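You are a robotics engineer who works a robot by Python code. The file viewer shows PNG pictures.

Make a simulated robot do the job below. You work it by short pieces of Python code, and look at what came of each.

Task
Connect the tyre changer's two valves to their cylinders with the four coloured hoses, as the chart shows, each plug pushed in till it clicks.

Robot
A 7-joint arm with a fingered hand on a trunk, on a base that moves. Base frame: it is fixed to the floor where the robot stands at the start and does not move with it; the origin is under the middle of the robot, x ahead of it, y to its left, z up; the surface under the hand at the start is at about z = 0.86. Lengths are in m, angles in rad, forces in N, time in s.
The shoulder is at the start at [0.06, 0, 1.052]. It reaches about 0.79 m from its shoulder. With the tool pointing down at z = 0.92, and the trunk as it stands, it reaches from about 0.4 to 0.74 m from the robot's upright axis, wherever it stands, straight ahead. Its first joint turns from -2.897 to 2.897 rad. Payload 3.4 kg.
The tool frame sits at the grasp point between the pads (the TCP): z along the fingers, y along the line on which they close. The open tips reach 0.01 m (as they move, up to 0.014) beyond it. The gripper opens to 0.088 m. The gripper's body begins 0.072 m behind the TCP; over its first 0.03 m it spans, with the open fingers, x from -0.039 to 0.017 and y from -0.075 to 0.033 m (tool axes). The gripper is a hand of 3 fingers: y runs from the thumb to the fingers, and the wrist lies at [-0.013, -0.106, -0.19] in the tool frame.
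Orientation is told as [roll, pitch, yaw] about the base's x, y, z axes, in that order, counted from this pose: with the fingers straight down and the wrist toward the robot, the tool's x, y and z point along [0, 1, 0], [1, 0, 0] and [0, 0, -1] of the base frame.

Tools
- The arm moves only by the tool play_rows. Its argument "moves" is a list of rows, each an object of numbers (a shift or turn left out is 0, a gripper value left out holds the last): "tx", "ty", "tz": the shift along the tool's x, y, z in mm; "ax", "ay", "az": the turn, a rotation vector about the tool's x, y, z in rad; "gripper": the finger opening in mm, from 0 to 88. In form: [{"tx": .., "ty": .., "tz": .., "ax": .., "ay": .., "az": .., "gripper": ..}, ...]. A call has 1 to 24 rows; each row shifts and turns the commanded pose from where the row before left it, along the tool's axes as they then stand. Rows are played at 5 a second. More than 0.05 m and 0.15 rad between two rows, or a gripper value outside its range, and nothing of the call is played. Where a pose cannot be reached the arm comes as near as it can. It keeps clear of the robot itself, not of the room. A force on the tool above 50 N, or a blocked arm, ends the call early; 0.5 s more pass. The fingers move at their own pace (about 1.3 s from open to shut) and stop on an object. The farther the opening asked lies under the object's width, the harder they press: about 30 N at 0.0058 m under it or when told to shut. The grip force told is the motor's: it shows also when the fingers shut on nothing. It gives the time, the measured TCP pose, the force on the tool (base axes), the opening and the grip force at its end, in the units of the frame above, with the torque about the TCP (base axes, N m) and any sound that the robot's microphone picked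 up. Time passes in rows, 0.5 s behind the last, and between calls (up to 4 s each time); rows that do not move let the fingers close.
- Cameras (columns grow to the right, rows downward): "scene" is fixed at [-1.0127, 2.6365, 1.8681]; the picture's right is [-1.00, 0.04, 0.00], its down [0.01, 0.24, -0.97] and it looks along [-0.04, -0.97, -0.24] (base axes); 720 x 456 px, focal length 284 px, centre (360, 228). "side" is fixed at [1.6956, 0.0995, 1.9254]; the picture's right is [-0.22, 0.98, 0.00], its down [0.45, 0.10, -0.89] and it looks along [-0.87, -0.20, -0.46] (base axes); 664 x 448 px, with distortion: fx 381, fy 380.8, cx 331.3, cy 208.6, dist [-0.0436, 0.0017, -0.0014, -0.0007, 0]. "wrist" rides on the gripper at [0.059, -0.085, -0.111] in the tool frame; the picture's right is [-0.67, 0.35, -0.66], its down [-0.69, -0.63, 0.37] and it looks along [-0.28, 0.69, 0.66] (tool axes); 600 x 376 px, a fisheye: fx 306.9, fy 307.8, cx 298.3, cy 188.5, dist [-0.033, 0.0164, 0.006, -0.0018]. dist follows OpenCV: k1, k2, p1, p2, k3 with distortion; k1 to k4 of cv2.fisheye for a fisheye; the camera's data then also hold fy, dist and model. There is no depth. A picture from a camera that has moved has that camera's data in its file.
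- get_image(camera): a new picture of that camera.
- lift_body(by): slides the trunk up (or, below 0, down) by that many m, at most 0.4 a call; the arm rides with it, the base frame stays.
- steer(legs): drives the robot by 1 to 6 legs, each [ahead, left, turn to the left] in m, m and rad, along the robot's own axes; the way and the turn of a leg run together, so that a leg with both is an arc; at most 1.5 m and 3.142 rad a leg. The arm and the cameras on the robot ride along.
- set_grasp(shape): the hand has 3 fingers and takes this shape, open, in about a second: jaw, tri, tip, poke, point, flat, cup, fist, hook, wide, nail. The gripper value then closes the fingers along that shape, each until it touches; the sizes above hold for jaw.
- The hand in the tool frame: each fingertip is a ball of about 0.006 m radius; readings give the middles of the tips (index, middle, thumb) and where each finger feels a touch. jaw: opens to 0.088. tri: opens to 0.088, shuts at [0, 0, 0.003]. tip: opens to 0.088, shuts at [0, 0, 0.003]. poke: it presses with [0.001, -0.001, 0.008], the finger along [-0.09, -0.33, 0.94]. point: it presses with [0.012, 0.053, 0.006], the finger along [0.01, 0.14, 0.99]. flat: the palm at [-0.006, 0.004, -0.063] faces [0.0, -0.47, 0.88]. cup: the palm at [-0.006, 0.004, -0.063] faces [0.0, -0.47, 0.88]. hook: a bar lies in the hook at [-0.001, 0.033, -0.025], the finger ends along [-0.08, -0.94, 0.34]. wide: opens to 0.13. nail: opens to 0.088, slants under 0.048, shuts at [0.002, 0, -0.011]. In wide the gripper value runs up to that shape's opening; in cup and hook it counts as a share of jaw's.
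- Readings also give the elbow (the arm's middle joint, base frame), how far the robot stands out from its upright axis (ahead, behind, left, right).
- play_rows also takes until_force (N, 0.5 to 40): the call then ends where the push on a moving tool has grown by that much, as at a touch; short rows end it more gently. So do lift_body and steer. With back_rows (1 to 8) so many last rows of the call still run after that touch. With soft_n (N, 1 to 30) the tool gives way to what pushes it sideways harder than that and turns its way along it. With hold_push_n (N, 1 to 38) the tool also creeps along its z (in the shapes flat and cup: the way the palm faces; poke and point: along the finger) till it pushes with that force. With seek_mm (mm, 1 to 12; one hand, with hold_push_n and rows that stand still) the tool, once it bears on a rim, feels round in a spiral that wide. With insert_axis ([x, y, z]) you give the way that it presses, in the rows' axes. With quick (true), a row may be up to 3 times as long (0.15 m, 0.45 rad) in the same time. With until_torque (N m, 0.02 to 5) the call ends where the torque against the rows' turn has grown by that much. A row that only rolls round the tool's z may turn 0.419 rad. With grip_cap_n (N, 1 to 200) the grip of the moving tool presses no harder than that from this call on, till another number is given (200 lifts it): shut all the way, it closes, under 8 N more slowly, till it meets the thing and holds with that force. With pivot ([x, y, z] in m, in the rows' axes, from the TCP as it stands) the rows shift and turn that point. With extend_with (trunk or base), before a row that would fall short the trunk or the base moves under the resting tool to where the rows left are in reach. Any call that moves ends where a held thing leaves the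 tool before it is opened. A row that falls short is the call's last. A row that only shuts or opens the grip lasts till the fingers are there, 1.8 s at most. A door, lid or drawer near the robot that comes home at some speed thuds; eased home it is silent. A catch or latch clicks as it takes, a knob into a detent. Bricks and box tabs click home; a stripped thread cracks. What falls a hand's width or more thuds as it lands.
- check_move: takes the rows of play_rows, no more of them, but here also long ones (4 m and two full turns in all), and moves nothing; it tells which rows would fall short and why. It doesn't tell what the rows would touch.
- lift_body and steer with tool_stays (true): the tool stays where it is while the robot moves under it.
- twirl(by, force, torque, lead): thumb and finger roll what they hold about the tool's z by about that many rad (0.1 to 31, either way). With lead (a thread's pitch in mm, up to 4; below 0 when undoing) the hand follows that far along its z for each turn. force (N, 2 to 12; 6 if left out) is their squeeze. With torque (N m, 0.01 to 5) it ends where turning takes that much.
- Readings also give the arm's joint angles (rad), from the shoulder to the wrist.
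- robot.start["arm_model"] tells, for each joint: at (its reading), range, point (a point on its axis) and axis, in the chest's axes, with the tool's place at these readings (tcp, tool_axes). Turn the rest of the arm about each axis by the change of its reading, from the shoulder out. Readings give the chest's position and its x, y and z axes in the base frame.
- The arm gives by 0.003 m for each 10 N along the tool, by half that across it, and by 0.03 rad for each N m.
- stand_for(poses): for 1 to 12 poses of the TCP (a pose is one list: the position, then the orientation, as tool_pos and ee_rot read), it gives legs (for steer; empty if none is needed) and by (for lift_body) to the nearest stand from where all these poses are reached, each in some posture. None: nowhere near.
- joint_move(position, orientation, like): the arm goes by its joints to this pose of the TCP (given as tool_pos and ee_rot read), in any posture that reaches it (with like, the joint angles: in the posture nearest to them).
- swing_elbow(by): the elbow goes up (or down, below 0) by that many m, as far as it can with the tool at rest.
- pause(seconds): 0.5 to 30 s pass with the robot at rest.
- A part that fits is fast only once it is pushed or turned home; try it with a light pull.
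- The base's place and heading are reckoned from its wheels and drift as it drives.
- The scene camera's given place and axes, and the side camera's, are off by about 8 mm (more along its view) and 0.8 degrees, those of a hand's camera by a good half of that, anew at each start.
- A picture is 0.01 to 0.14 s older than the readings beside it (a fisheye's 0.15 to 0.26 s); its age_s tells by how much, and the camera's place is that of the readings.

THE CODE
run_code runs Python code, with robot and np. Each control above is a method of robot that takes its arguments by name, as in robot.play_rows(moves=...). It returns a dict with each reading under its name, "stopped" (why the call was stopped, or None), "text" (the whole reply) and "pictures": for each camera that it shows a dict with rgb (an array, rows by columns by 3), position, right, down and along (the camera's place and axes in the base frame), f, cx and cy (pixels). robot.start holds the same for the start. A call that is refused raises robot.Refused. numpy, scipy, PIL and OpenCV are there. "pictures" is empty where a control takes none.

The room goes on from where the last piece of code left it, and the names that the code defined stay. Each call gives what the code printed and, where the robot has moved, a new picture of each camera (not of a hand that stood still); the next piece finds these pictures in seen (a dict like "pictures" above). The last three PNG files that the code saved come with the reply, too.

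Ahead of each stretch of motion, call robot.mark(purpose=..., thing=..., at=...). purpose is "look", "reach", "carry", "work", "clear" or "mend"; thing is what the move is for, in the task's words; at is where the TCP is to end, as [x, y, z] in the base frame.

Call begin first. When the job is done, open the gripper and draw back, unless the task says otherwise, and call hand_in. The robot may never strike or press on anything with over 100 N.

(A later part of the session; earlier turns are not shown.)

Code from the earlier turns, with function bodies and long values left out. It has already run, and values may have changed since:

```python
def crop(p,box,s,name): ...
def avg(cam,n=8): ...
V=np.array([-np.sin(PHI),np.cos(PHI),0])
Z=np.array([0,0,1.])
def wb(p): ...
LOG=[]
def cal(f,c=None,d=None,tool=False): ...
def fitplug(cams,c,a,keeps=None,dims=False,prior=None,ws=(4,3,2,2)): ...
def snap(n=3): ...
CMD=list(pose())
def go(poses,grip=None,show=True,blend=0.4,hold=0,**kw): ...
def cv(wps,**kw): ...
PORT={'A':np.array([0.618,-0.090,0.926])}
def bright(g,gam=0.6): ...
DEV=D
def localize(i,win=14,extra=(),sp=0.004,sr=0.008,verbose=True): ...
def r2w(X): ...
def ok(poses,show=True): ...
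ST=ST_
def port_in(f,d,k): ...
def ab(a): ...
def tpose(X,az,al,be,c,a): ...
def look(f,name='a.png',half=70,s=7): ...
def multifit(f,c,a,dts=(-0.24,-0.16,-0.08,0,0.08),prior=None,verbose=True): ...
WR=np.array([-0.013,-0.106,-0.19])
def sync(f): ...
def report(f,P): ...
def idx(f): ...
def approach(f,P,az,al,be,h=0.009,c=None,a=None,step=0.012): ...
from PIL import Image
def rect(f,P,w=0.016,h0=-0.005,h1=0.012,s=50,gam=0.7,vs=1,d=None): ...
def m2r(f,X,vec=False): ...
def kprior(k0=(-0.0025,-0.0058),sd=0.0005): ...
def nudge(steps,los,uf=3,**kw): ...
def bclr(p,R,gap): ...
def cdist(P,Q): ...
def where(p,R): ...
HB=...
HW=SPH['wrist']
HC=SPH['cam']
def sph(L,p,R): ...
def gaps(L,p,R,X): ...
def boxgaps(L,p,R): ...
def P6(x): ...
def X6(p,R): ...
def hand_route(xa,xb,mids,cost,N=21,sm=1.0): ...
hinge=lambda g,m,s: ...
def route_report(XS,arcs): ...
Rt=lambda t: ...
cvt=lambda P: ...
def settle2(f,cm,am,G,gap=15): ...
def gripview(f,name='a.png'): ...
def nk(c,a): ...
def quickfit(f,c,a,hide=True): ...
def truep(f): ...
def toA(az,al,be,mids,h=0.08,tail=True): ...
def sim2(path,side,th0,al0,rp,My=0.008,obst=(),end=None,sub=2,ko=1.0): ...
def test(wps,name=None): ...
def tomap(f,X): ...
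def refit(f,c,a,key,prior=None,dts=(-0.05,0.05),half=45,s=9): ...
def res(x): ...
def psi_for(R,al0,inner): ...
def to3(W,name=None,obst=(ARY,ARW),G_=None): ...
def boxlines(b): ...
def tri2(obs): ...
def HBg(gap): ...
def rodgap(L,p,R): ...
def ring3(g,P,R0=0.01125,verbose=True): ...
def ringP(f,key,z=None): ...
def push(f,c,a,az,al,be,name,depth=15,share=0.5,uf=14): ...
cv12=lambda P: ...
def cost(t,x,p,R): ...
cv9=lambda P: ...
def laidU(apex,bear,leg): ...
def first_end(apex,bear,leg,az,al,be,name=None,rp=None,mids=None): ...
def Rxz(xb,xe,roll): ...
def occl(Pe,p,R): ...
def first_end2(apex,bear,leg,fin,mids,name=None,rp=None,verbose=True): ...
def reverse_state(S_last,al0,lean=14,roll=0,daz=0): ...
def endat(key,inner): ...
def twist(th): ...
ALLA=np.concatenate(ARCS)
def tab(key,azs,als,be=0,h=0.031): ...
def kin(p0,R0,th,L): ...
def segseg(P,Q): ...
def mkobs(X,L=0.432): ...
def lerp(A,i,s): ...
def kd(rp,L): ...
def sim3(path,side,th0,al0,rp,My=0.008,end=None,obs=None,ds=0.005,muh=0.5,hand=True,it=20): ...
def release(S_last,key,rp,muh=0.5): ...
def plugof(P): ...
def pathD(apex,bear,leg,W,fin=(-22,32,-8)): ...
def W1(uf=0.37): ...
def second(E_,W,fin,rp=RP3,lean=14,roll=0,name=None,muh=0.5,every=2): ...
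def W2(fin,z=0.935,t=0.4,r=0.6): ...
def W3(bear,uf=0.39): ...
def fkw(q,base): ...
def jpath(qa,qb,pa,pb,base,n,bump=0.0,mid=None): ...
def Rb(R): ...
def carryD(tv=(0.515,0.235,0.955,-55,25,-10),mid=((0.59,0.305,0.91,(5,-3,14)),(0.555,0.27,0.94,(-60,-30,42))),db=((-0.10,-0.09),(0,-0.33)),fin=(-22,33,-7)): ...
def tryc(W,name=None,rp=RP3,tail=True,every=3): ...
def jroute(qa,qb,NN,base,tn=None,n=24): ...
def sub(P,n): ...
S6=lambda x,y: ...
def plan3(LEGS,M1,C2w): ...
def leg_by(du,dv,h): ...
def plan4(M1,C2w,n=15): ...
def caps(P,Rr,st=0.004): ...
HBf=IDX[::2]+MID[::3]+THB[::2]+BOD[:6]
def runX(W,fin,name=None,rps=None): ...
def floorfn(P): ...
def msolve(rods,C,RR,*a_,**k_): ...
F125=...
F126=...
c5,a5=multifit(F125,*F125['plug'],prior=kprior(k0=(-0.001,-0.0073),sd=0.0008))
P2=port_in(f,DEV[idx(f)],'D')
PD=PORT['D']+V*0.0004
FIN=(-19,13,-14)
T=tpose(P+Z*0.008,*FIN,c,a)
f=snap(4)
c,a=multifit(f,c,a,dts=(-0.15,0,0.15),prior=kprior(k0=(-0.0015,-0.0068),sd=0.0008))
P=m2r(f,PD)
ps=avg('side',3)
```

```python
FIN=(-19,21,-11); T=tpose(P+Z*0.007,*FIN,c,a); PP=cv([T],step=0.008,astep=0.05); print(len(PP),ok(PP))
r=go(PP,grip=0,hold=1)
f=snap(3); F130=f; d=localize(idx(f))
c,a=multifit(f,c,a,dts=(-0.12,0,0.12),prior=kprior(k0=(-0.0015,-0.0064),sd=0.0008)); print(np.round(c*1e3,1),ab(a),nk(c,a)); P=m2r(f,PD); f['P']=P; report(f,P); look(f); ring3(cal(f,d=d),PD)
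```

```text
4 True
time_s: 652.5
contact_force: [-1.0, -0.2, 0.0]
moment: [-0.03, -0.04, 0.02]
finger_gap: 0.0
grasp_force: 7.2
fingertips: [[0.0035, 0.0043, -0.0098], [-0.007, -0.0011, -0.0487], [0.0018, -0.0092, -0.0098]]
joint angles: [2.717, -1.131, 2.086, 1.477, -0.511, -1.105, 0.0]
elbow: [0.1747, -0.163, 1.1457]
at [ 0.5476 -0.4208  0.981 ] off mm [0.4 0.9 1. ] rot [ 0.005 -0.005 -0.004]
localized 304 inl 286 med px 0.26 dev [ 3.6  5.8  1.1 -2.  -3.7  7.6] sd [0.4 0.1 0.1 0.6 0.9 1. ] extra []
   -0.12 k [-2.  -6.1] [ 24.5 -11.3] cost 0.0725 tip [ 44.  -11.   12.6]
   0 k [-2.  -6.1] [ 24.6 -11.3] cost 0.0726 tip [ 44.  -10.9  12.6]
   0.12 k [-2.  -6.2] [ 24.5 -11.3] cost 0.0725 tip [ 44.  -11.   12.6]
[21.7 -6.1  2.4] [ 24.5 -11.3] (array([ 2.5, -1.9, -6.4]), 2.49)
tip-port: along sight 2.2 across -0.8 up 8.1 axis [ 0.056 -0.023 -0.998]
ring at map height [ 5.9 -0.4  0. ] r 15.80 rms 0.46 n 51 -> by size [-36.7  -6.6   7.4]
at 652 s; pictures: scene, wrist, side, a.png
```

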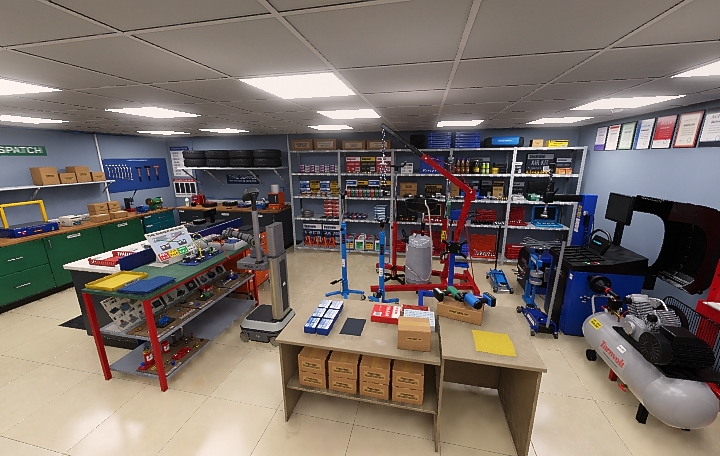

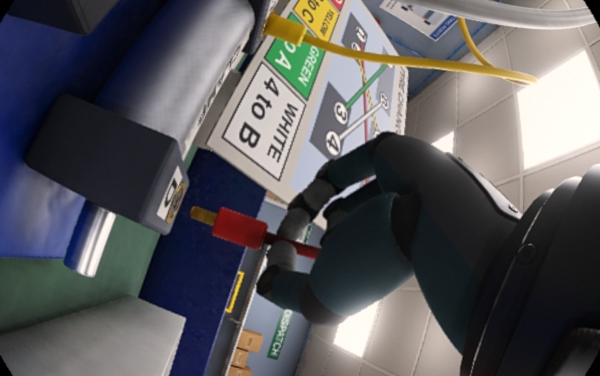

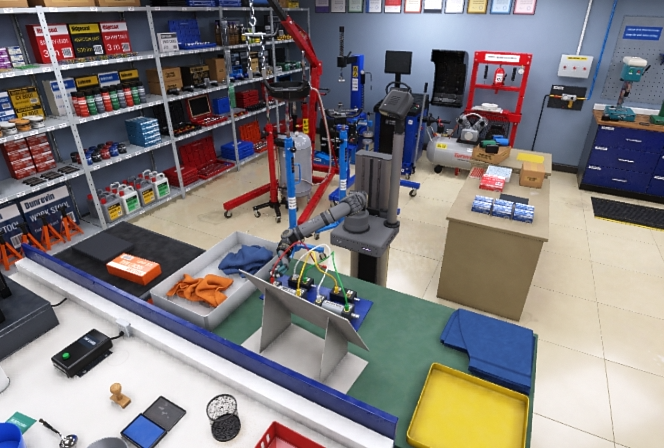

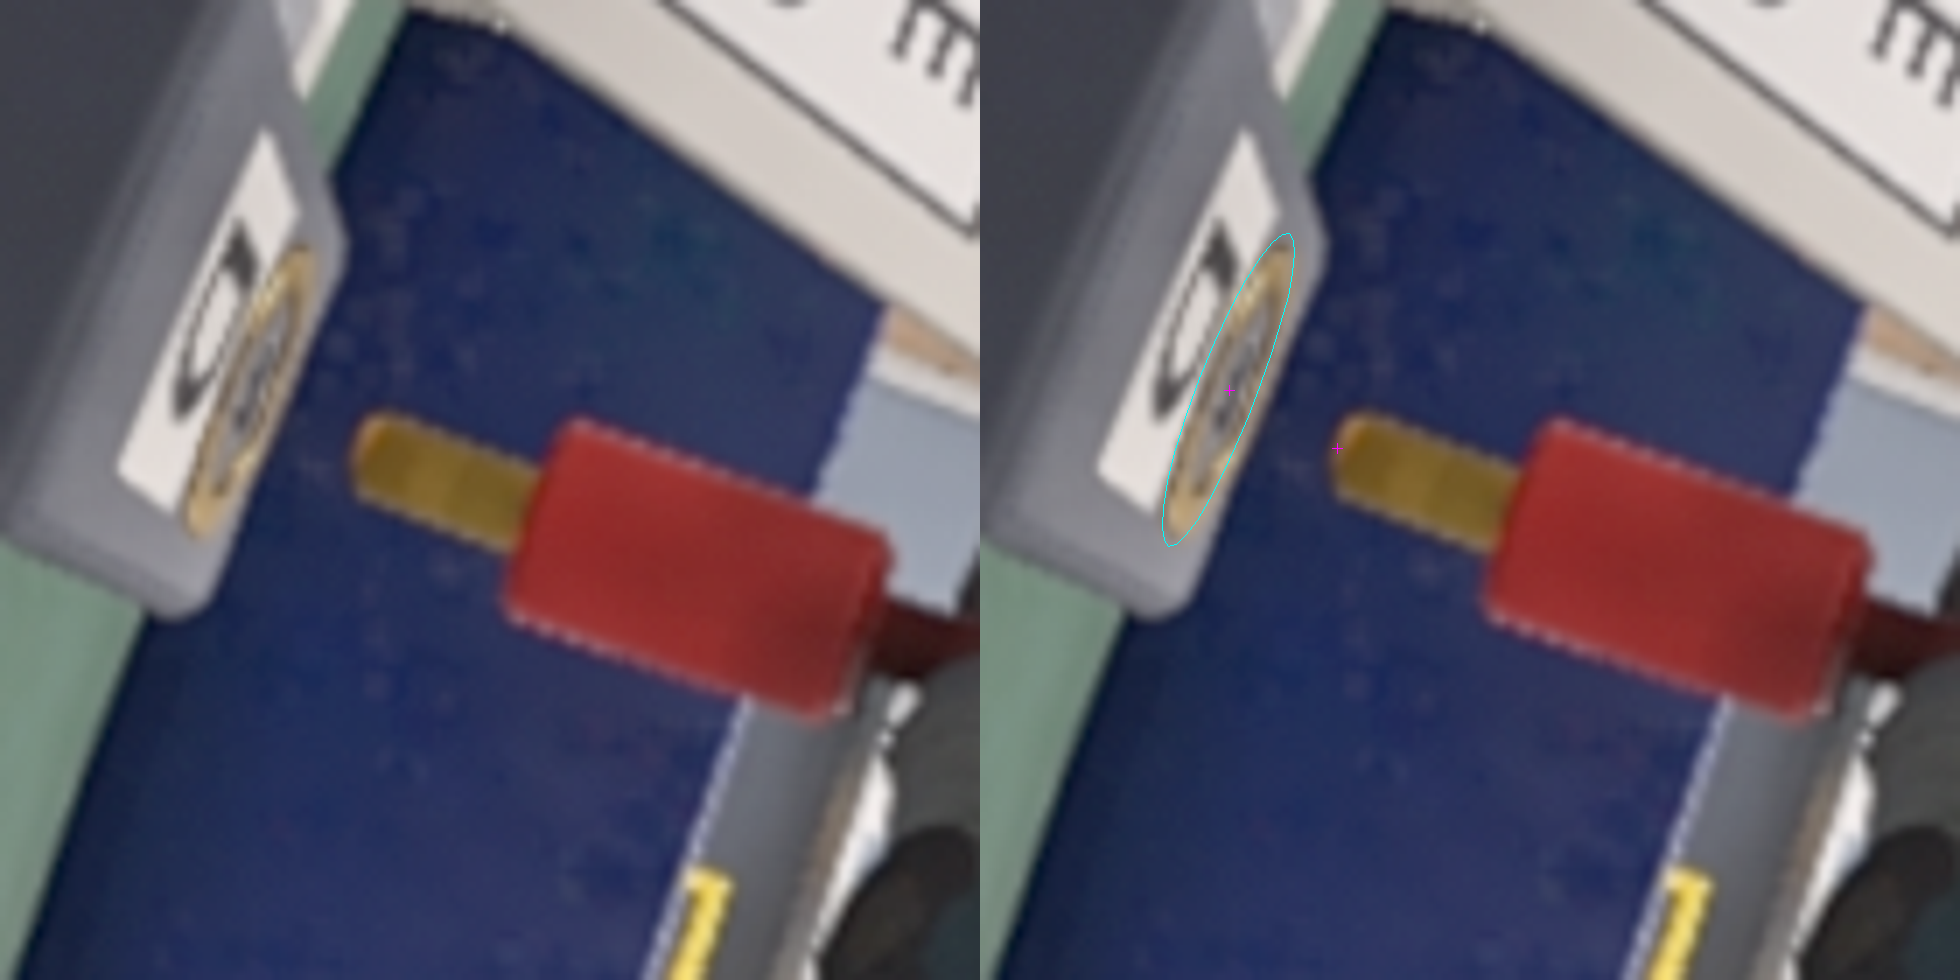

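```python
sync(f); los=f['los']
robot.mark(purpose='work',thing='red plug into port D',at=[float(x) for x in CMD[0]-Z*0.012])
r=nudge([(-2.0,0.6,-1.5),(-3.0,0.8,-4),(-3.0,0.8,-7),(-3.0,0.8,-10),(-3.0,0.8,-12.3)],los,grip=0)
f=snap(3); F131=f; d=localize(idx(f))
print('moved',np.round(wb(f['tp']-F130['tp'])*1e3,1))
P=m2r(f,PD); f['plug']=(c,a); report(f,P)
Image.fromarray(np.concatenate([rect(f,P,h1=0.02,s=30),rect(F130,F130['P'],h1=0.02,s=30)],1)).save('a.png'); gripview(f,'b.png')
```

```text
time_s: 653.9
contact_force: [-0.8, 0.6, 2.1]
moment: [-0.04, 0.02, -0.01]
finger_gap: 0.0
grasp_force: 7.8
fingertips: [[0.0035, 0.0043, -0.0098], [-0.007, -0.0011, -0.0487], [0.0018, -0.0092, -0.0098]]
joint angles: [2.716, -1.148, 2.096, 1.487, -0.487, -1.115, -0.023]
elbow: [0.1753, -0.1627, 1.1417]
at [ 0.5452 -0.4185  0.97  ] off mm [0.5 1.2 1.3] rot [-0.     0.002  0.001]
localized 283 inl 266 med px 0.25 dev [3.6 5.  1.6 0.6 1.3 4.2] sd [0.5 0.1 0.1 0.6 1.  1.1] extra []
moved [ -2.9   1.6 -11. ]
tip-port: along sight -0.8 across 0.5 up -2.4 axis [ 0.055 -0.024 -0.998]
at 654 s; pictures: scene, wrist, side, a.png, b.png
```

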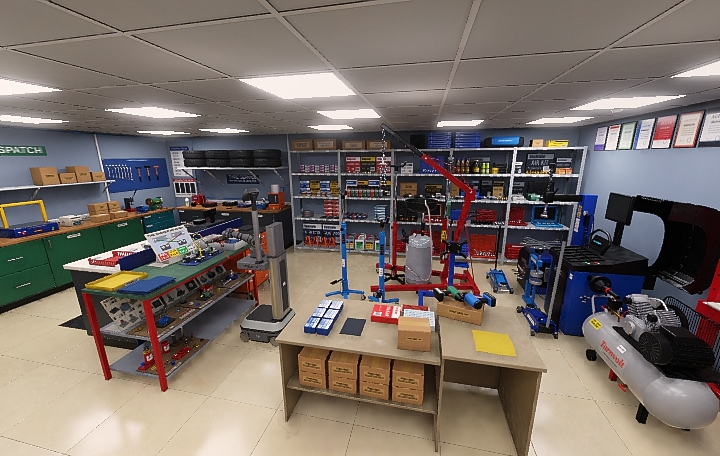

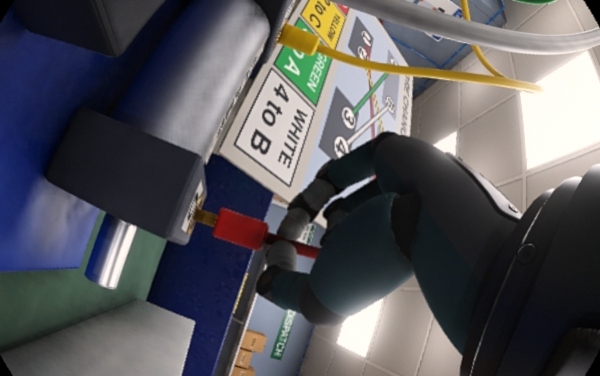

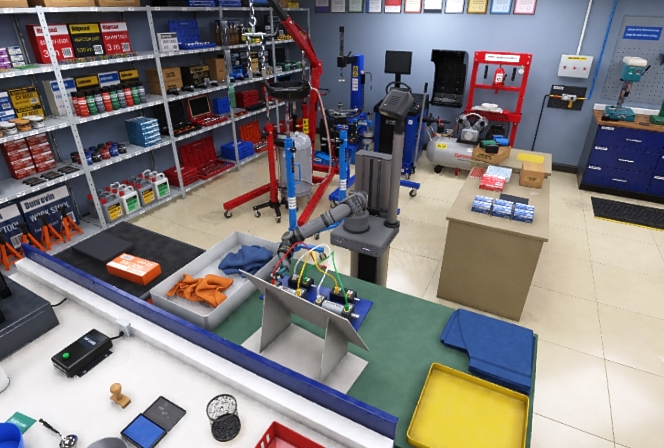

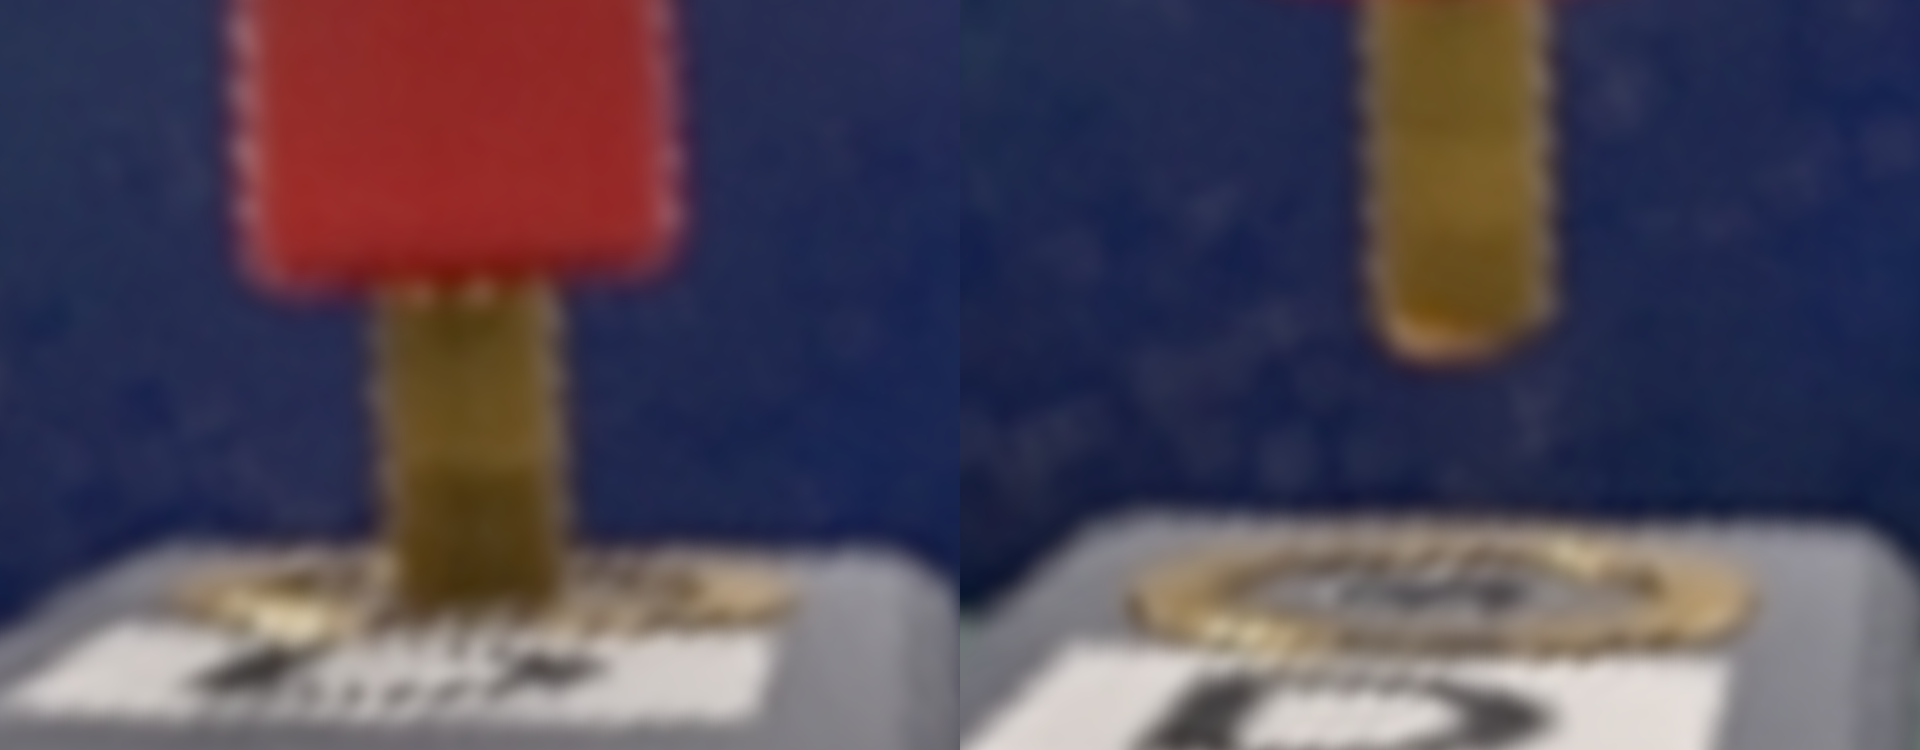

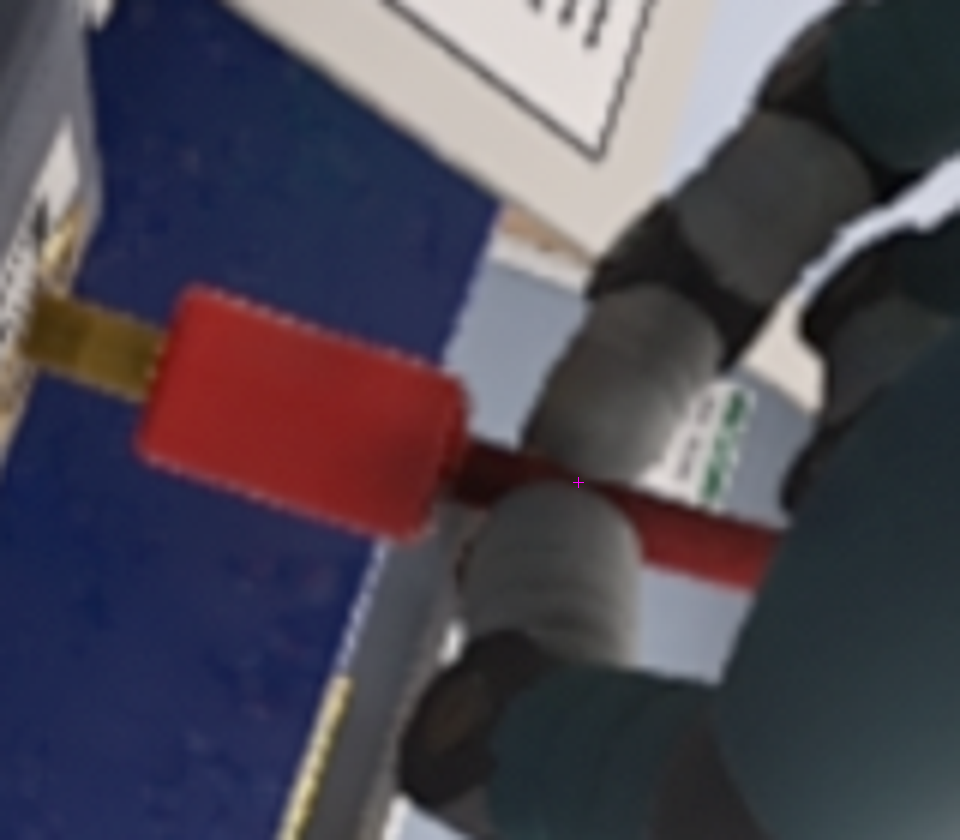

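```python
gt=cal(f,tool=True); Pt=f['tR'].T@(P-f['tp'])
def onport(c_,a_):
    t=(Pt-c_)@a_; e=c_+a_*t-Pt; return np.r_[e/0.0006,kprior(k0=(-0.0018,-0.0064),sd=0.0008)(c_,a_)]
c2,a2,_=fitplug([bright(gt,0.8)],c,a,prior=onport,ws=(3,2,2)); f['plug']=(c2,a2); print(np.round(c2*1e3,1),ab(a2),nk(c2,a2)); report(f,P); print(np.round(X6(f['tp'],f['tR']),3))
```

```text
fit n [56] rms px 0.47 sd mm/mrad [ 0.1  0.2  0.3  9.3 17.5]
[21.  -6.   2.2] [ 28.5 -10.2] (array([ 2.5, -2.2, -7.8]), 3.16)
tip-port: along sight 1.0 across -0.1 up -1.5 axis [ 0.124 -0.034 -0.992]
[  0.629  -0.259   0.969 -19.073  21.1   -11.3  ]
at 654 s; pictures: none, as the robot has not moved
```

```python
sync(f); F132=push(f,c2,a2,-19,24,-11,'red plug into port D',depth=15,share=0.7); f=F132
print(ST.get('heard'),LOG[-1].get('heard')); d=localize(idx(f)); P=m2r(f,PD)
Image.fromarray(rect(f,P,w=0.02,h1=0.04,s=22)).save('a.png'); gripview(f,'b.png')
```

```text
clear 24 True
time_s: 655.6
contact_force: [-0.8, 1.6, 13.1]
moment: [0.04, 0.07, 0.01]
finger_gap: 0.0
grasp_force: 8.4
fingertips: [[0.0035, 0.0043, -0.0098], [-0.007, -0.0011, -0.0487], [0.0005, -0.0086, -0.0112]]
touch: [[0.0064, 0.0003, -0.0045], -, [0.005, -0.0076, -0.0041]]
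joint angles: [2.74, -1.173, 2.101, 1.442, -0.531, -1.1, 0.038]
elbow: [0.1796, -0.1697, 1.1366]
at [ 0.5463 -0.42    0.9587] off mm [-2.4  0.5  4.1] rot [-0.    -0.002  0.006]
snap None
localized 266 inl 250 med px 0.24 dev [2.4 5.1 2.  0.3 1.2 3.3] sd [0.5 0.1 0.1 0.6 1.  1.1] extra []
at 656 s; pictures: scene, wrist, side, a.png, b.png
```

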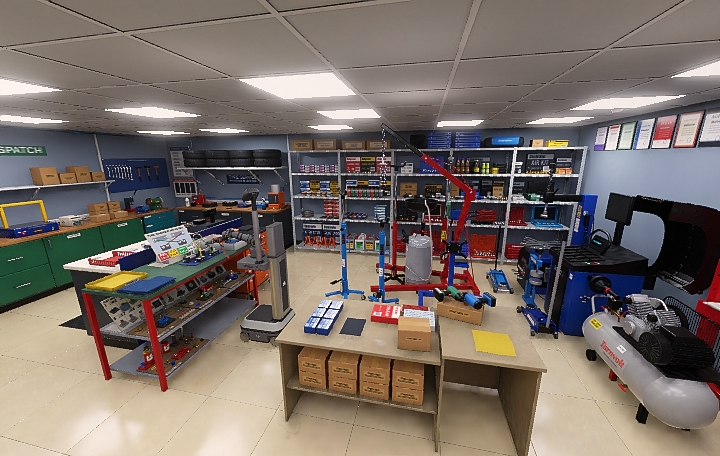

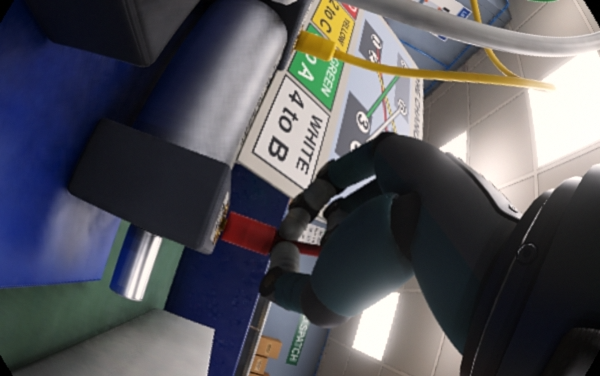

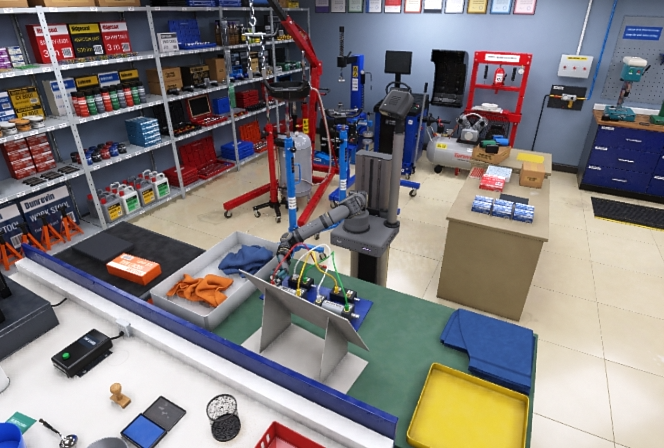

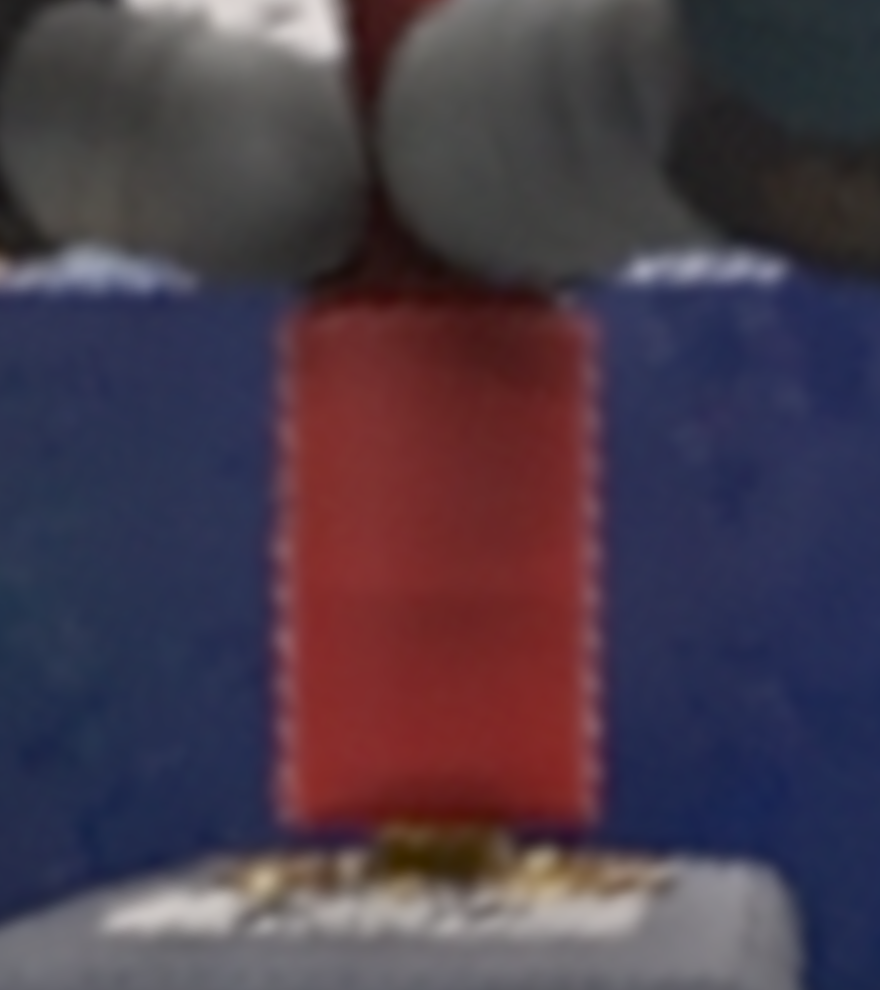

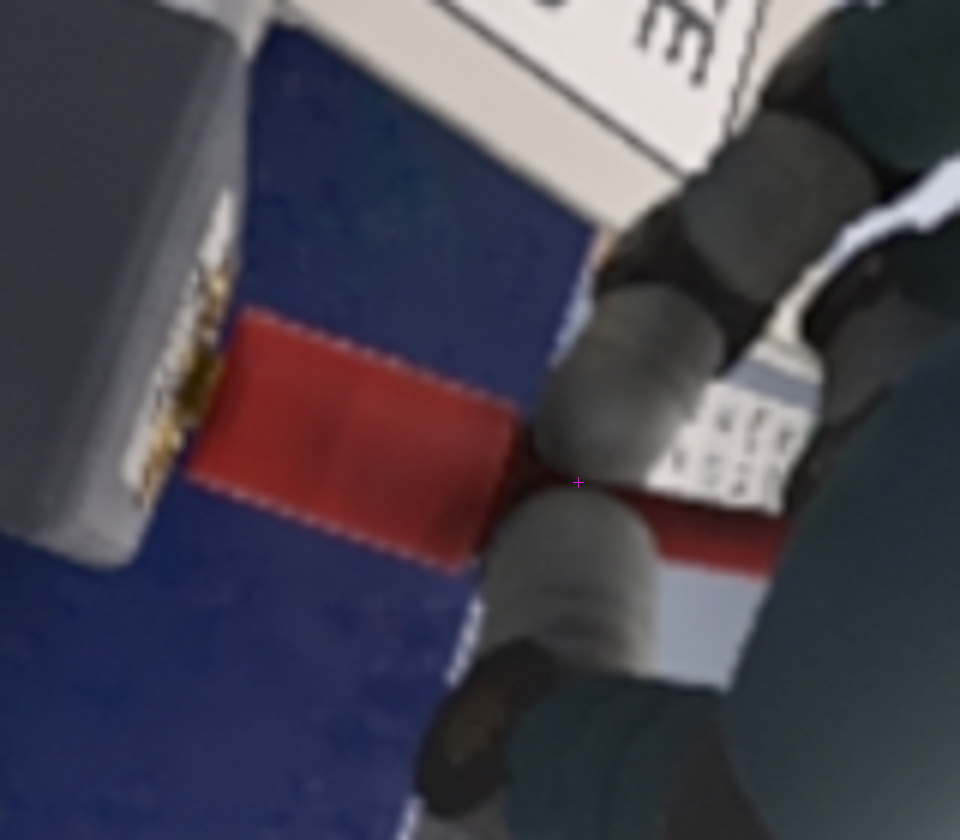

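```python
p,R=CMD; side_=np.array([-0.8,1.6,0])*0.0003
PP=[(p+side_*t-Z*0.0036*t,R) for t in (0.4,0.75,1)]
robot.mark(purpose='work',thing='red plug into port D',at=[float(x) for x in PP[-1][0]])
r=go(PP,grip=0,grip_cap_n=8,until_force=8); f=snap(3); F133=f
print(LOG[-1].get('heard')); d=localize(idx(f)); P=m2r(f,PD)
Image.fromarray(rect(f,P,w=0.02,h1=0.04,s=22)).save('a.png')
```

```text
time_s: 656.9
contact_force: [0.4, 0.1, 12.0]
moment: [0.06, 0.1, -0.02]
finger_gap: 0.0002
grasp_force: 7.9
fingertips: [[0.0035, 0.0043, -0.0098], [-0.007, -0.0011, -0.0487], [0.0005, -0.0086, -0.0112]]
touch: [[0.007, 0.0007, -0.0038], -, [0.0055, -0.0069, -0.0039]]
joint angles: [2.74, -1.18, 2.105, 1.443, -0.524, -1.101, 0.031]
elbow: [0.1771, -0.1693, 1.1326]
at [ 0.5453 -0.4194  0.9551] off mm [-3.1  0.6  4.2] rot [-0.001 -0.002  0.005]
None
localized 258 inl 240 med px 0.24 dev [ 5.2  4.6  0.8 -0.4  2.6  4.1] sd [0.5 0.1 0.1 0.7 1.1 1.2] extra []
at 657 s; pictures: scene, wrist, side, a.png
```

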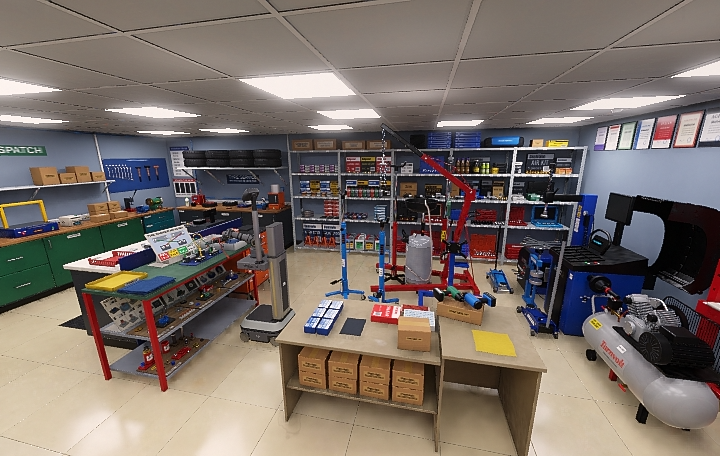

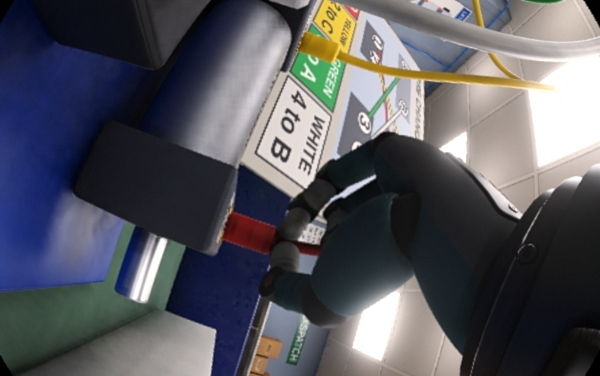

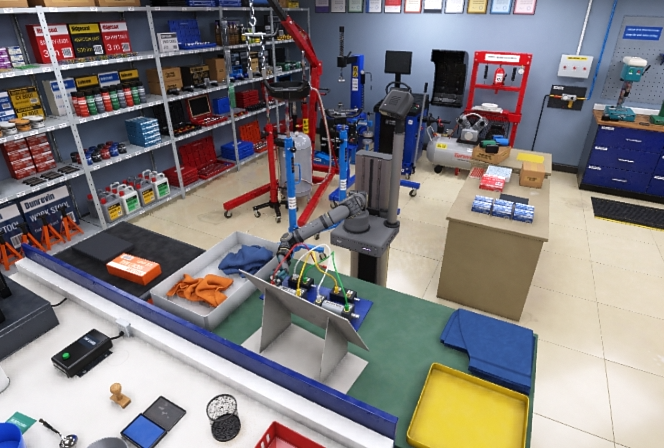

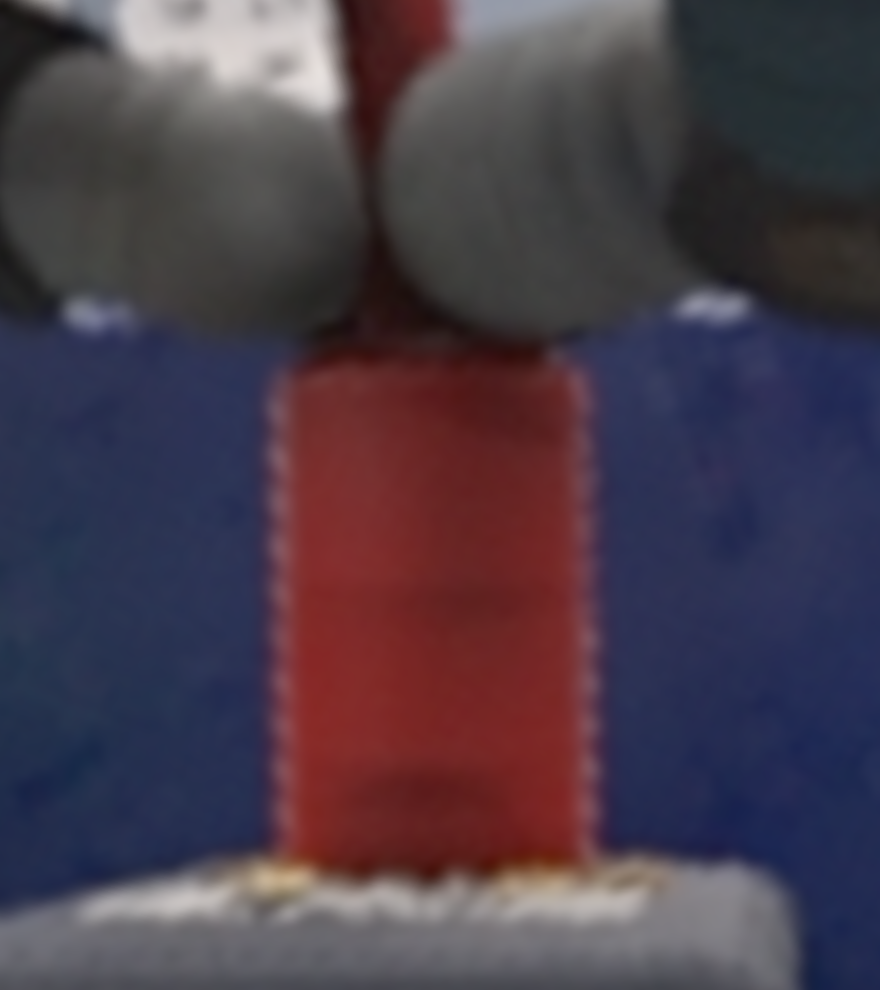

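```python
for i,l in enumerate(LOG):
    if l.get('heard'):
        print('---',l['heard'])
        for m in LOG[max(0,i-1):i+4]: print('   ',m.get('time_s'),m.get('tool_pos'),m.get('contact_force'),m.get('heard'),m.get('stopped'))
print(LOG[-2]['text']); print(LOG[-1]['text'])
```

```text
--- snap
    269.3 [0.5938, -0.2129, 0.9693] [1.2, 0.0, 1.2] None None
    273.2 [0.5941, -0.214, 0.9587] [2.5, -0.2, 9.8] snap None
    274.3 [0.5925, -0.215, 0.9605] [0.3, -0.8, -1.7] None None
    276.4 [0.6072, -0.1761, 0.9877] [-1.0, 0.0, 0.5] None None
    280.3 [0.6277, -0.0166, 0.9047] [0.9, 0.6, -0.4] None None
--- snap
    306.5 [0.4496, -0.3648, 0.9432] [0.0, 0.4, 2.4] None None
    308.4 [0.4491, -0.3628, 0.9315] [-0.3, -0.6, 8.6] snap None
    309.8 [0.4501, -0.3624, 0.9357] [-0.3, 1.5, -6.2] None None
    310.7 [0.45, -0.3638, 0.9351] [-0.6, 1.7, -0.1] None None
    313.2 [0.3836, -0.2225, 0.9728] [0.4, -1.3, 0.7] None None
--- snap
    355.8 [0.4984, -0.1628, 0.9444] [0.4, 0.2, 2.4] None None
    357.6 [0.4969, -0.1619, 0.9336] [-0.3, -0.8, 10.4] snap None
    359.8 [0.4978, -0.1621, 0.9383] [-0.6, 0.5, -6.7] None None
    363.1 [0.5268, 0.0074, 0.9949] [-1.0, -0.4, -0.2] None None
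    365.4 [0.4828, -0.0302, 0.9097] [0.3, 0.2, 1.1] None None
--- snap
    383.6 [0.5763, -0.3006, 0.9666] [-0.7, -0.2, 2.6] None None
    385.7 [0.5776, -0.3003, 0.9548] [-0.5, 0.0, 10.5] snap None
    387.1 [0.5778, -0.3022, 0.9605] [-0.4, 1.3, -6.9] None None
    390.7 [0.5687, -0.3502, 1.1423] [-0.8, 2.1, -1.6] pop None
    400.9 [0.5723, -0.351, 1.0873] [-0.5, 0.3, 0.3] None None
--- pop
    387.1 [0.5778, -0.3022, 0.9605] [-0.4, 1.3, -6.9] None None
    390.7 [0.5687, -0.3502, 1.1423] [-0.8, 2.1, -1.6] pop None
    400.9 [0.5723, -0.351, 1.0873] [-0.5, 0.3, 0.3] None None
    403.8 [0.5751, -0.3556, 1.0937] [0.7, 0.4, -1.4] None None
    407.7 [0.5753, -0.3554, 1.0937] [-0.1, -0.2, 1.0] None None
--- snap
    443.5 [0.5742, -0.2985, 0.957] [-2.7, 0.8, 14.7] None None
    444.9 [0.5731, -0.2981, 0.9537] [1.3, -0.9, 12.5] snap None
    446.6 [0.5734, -0.2989, 0.959] [0.6, 1.2, -3.4] None None
    449.1 [0.5592, -0.2791, 0.954] [0.3, 0.5, 0.0] None None
    454.4 [0.4973, -0.3759, 0.9551] [0.1, -0.1, 0.1] None None
--- thud
    470.4 [0.7538, 0.157, 0.8605] [0.7, 0.7, 0.6] None None
    475.3 [0.6204, -0.0974, 1.0065] [-0.1, -0.4, 0.1] thud None
    478.5 [0.6513, -0.0301, 0.8894] [1.4, 0.3, 0.2] None None
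    481.2 [0.6623, -0.0298, 0.8573] [-0.6, 0.0, 0.6] None None
    482.8 [0.6625, -0.0296, 0.8575] [-0.3, 0.4, -0.1] None None
--- snap
    500.2 [0.6179, -0.0994, 0.9602] [2.2, -2.2, 15.3] None None
    501.4 [0.6172, -0.0994, 0.9572] [-1.0, 0.8, 12.6] snap None
    502.9 [0.619, -0.1002, 0.9615] [-0.2, 1.5, -6.6] None None
    507.0 [0.6224, -0.0619, 0.9628] [-0.1, -0.5, 0.2] None None
    511.7 [0.576, -0.0345, 0.9071] [-0.3, -0.3, -1.1] None None
--- snap
    534.3 [0.4611, -0.3055, 0.943] [-0.6, 0.1, 2.0] None None
    536.2 [0.4601, -0.3056, 0.934] [0.2, -0.1, 9.7] snap None
    537.3 [0.4604, -0.3055, 0.9337] [1.0, -2.2, 16.6] None None
    538.9 [0.4593, -0.3058, 0.936] [0.5, 0.2, -4.6] None None
    546.5 [0.3499, -0.2439, 0.9527] [0.2, -0.5, -1.1] None None
time_s: 655.6
tool_pos: [0.5475, -0.4203, 0.9577]
ee_rot: [-1.154, -0.192, 0.901]
contact_force: [-0.8, 1.6, 13.1]
moment: [0.04, 0.07, 0.01]
finger_gap: 0.0
grasp_force: 8.4
shape: nail
fingertips: [[0.0035, 0.0043, -0.0098], [-0.007, -0.0011, -0.0487], [0.0005, -0.0086, -0.0112]]
touch: [[0.0064, 0.0003, -0.0045], -, [0.005, -0.0076, -0.0041]]
joint angles: [2.74, -1.173, 2.101, 1.442, -0.531, -1.1, 0.038]
elbow: [0.1796, -0.1697, 1.1366]
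joints allow a turn about the tool's z of: [3.491, -3.142]
trunk travel left (down, up): [-0.524, 0.066]
robot x, y, heading: [-0.1265, -0.1615, -0.267]
stands out: [0.725, 0.276, 0.277, 0.276]
chest position: [-0.1275, -0.1571, 1.0506]
chest axes: [[0.9654, -0.2609, 0.0013], [0.2609, 0.9654, -0.0007], [-0.0011, 0.0011, 1.0]]
time_s: 656.9
tool_pos: [0.5476, -0.4204, 0.9538]
ee_rot: [-1.154, -0.192, 0.901]
contact_force: [0.4, 0.1, 12.0]
moment: [0.06, 0.1, -0.02]
finger_gap: 0.0002
grasp_force: 7.9
shape: nail
fingertips: [[0.0035, 0.0043, -0.0098], [-0.007, -0.0011, -0.0487], [0.0005, -0.0086, -0.0112]]
touch: [[0.007, 0.0007, -0.0038], -, [0.0055, -0.0069, -0.0039]]
joint angles: [2.74, -1.18, 2.105, 1.443, -0.524, -1.101, 0.031]
elbow: [0.1771, -0.1693, 1.1326]
joints allow a turn about the tool's z of: [3.491, -3.142]
trunk travel left (down, up): [-0.524, 0.066]
robot x, y, heading: [-0.1265, -0.1615, -0.267]
stands out: [0.724, 0.276, 0.277, 0.276]
chest position: [-0.1275, -0.1572, 1.0506]
chest axes: [[0.9653, -0.261, 0.0013], [0.261, 0.9653, -0.0007], [-0.0011, 0.001, 1.0]]
at 657 s; pictures: none, as the robot has not moved
```

```python
p,R=CMD
PP=[(p-Z*0.0022*t,R) for t in (0.5,1)]
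robot.mark(purpose='work',thing='red plug into port D',at=[float(x) for x in PP[-1][0]])
r=go(PP,grip=0,grip_cap_n=8,until_force=8,hold=2); f=snap(3); F134=f
print(LOG[-1].get('heard'),LOG[-1]['tool_pos']); d=localize(idx(f)); P=m2r(f,PD)
ims=[rect(f,P,w=0.016,h0=-0.004,h1=0.03,s=22),rect(F133,m2r(F133,PD),w=0.016,h0=-0.004,h1=0.03,s=22)]
Image.fromarray(np.concatenate(ims,1)).save('a.png')
```

```text
time_s: 657.9
contact_force: [0.2, -0.7, 16.3]
mean force: [0.11, -0.05, 15.37]
moment: [0.08, 0.1, -0.01]
finger_gap: 0.0002
grasp_force: 7.7
fingertips: [[0.0035, 0.0043, -0.0098], [-0.007, -0.0011, -0.0487], [0.0005, -0.0086, -0.0112]]
touch: [[0.0067, 0.0011, -0.0049], -, [0.0049, -0.0078, -0.0037]]
joint angles: [2.74, -1.182, 2.105, 1.442, -0.52, -1.101, 0.031]
elbow: [0.1771, -0.1693, 1.1326]
at [ 0.5454 -0.4193  0.9549] off mm [-3.   0.7  6.2] rot [-0.001 -0.003  0.004]
None [0.5476, -0.4204, 0.9536]
localized 256 inl 238 med px 0.24 dev [ 5.2  4.6  0.8 -0.6  2.2  4. ] sd [0.5 0.1 0.1 0.7 1.1 1.2] extra []
at 658 s; pictures: scene, wrist, side, a.png
```

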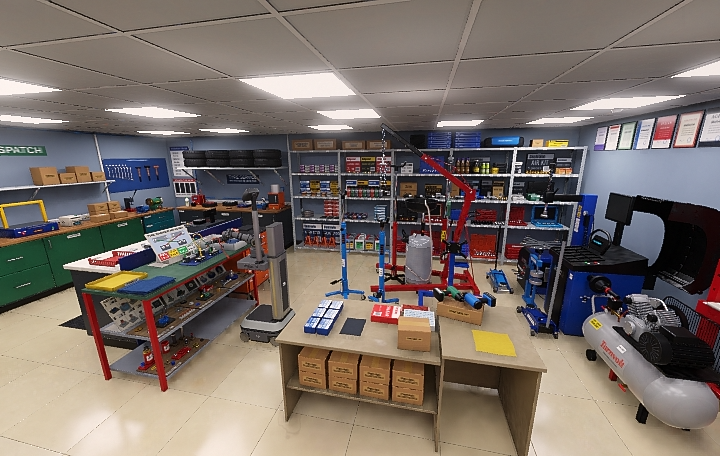

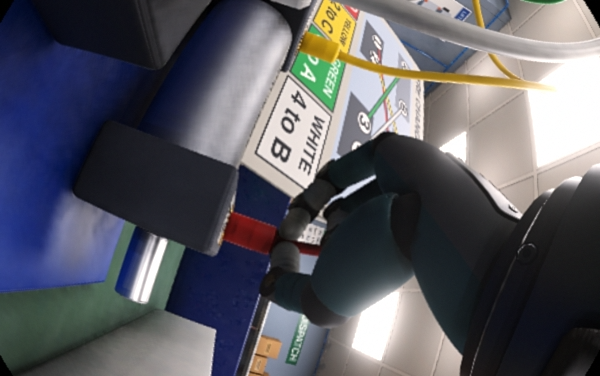

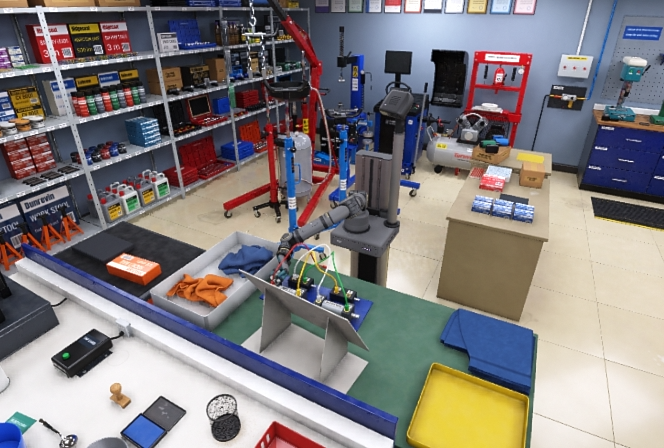

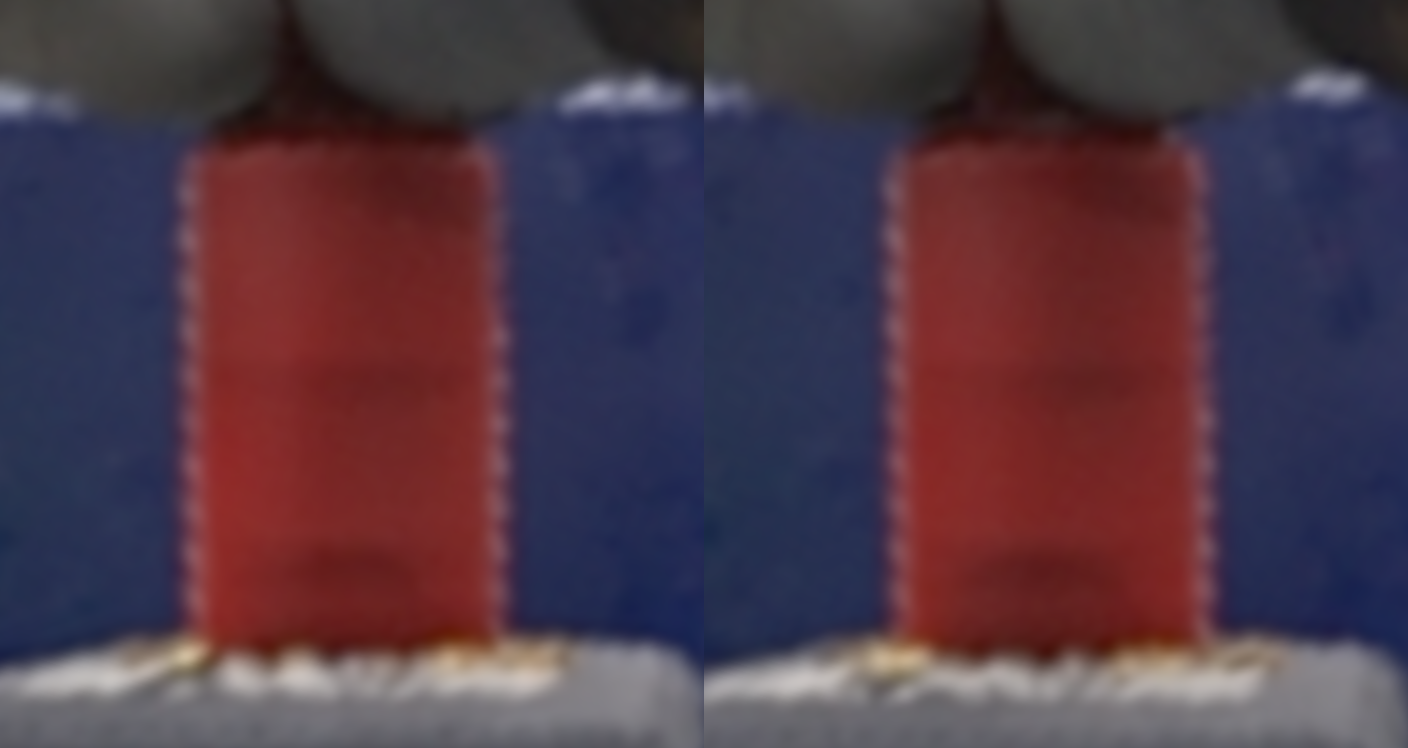

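```python
gi=robot.get_image(camera='wrist'); print({k:v for k,v in gi.items() if k!='pictures'})
p,R=CMD; up=Z*0.0105-np.array([0.002,-0.0005,0])
robot.mark(purpose='work',thing='light pull on red plug in port D',at=[float(x) for x in p+up])
r=go([(p+up*t,R) for t in (0.45,0.75,1)],hold=2,blend=0); f=snap(3); F135=f
print(LOG[-1].get('heard'),LOG[-1]['tool_pos']); d=localize(idx(f)); P=m2r(f,PD)
ims=[rect(f,P,w=0.016,h0=-0.004,h1=0.04,s=22),rect(F134,m2r(F134,PD),w=0.016,h0=-0.004,h1=0.04,s=22)]
Image.fromarray(np.concatenate(ims,1)).save('a.png')
```

```text
{'stopped': None, 'text': 'taken', 'taken': ''}
time_s: 659.6
contact_force: [0.6, 1.1, 0.7]
mean force: [0.67, 0.76, 1.24]
moment: [0.0, 0.0, 0.03]
finger_gap: 0.0
grasp_force: 3.5
fingertips: [[0.0035, 0.0043, -0.0098], [-0.0067, -0.0018, -0.0463], [0.0017, -0.0094, -0.0104]]
joint angles: [2.731, -1.168, 2.096, 1.456, -0.534, -1.103, 0.038]
elbow: [0.1767, -0.1674, 1.1383]
at [ 0.5462 -0.4197  0.9573] off mm [-0.2 -0.2 -1.9] rot [-0.002  0.003  0.003]
None [0.5465, -0.4213, 0.9567]
localized 260 inl 246 med px 0.25 dev [3.8 5.  1.1 0.9 1.7 5.4] sd [0.5 0.1 0.1 0.6 1.1 1.1] extra []
at 660 s; pictures: scene, wrist, side, a.png
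```

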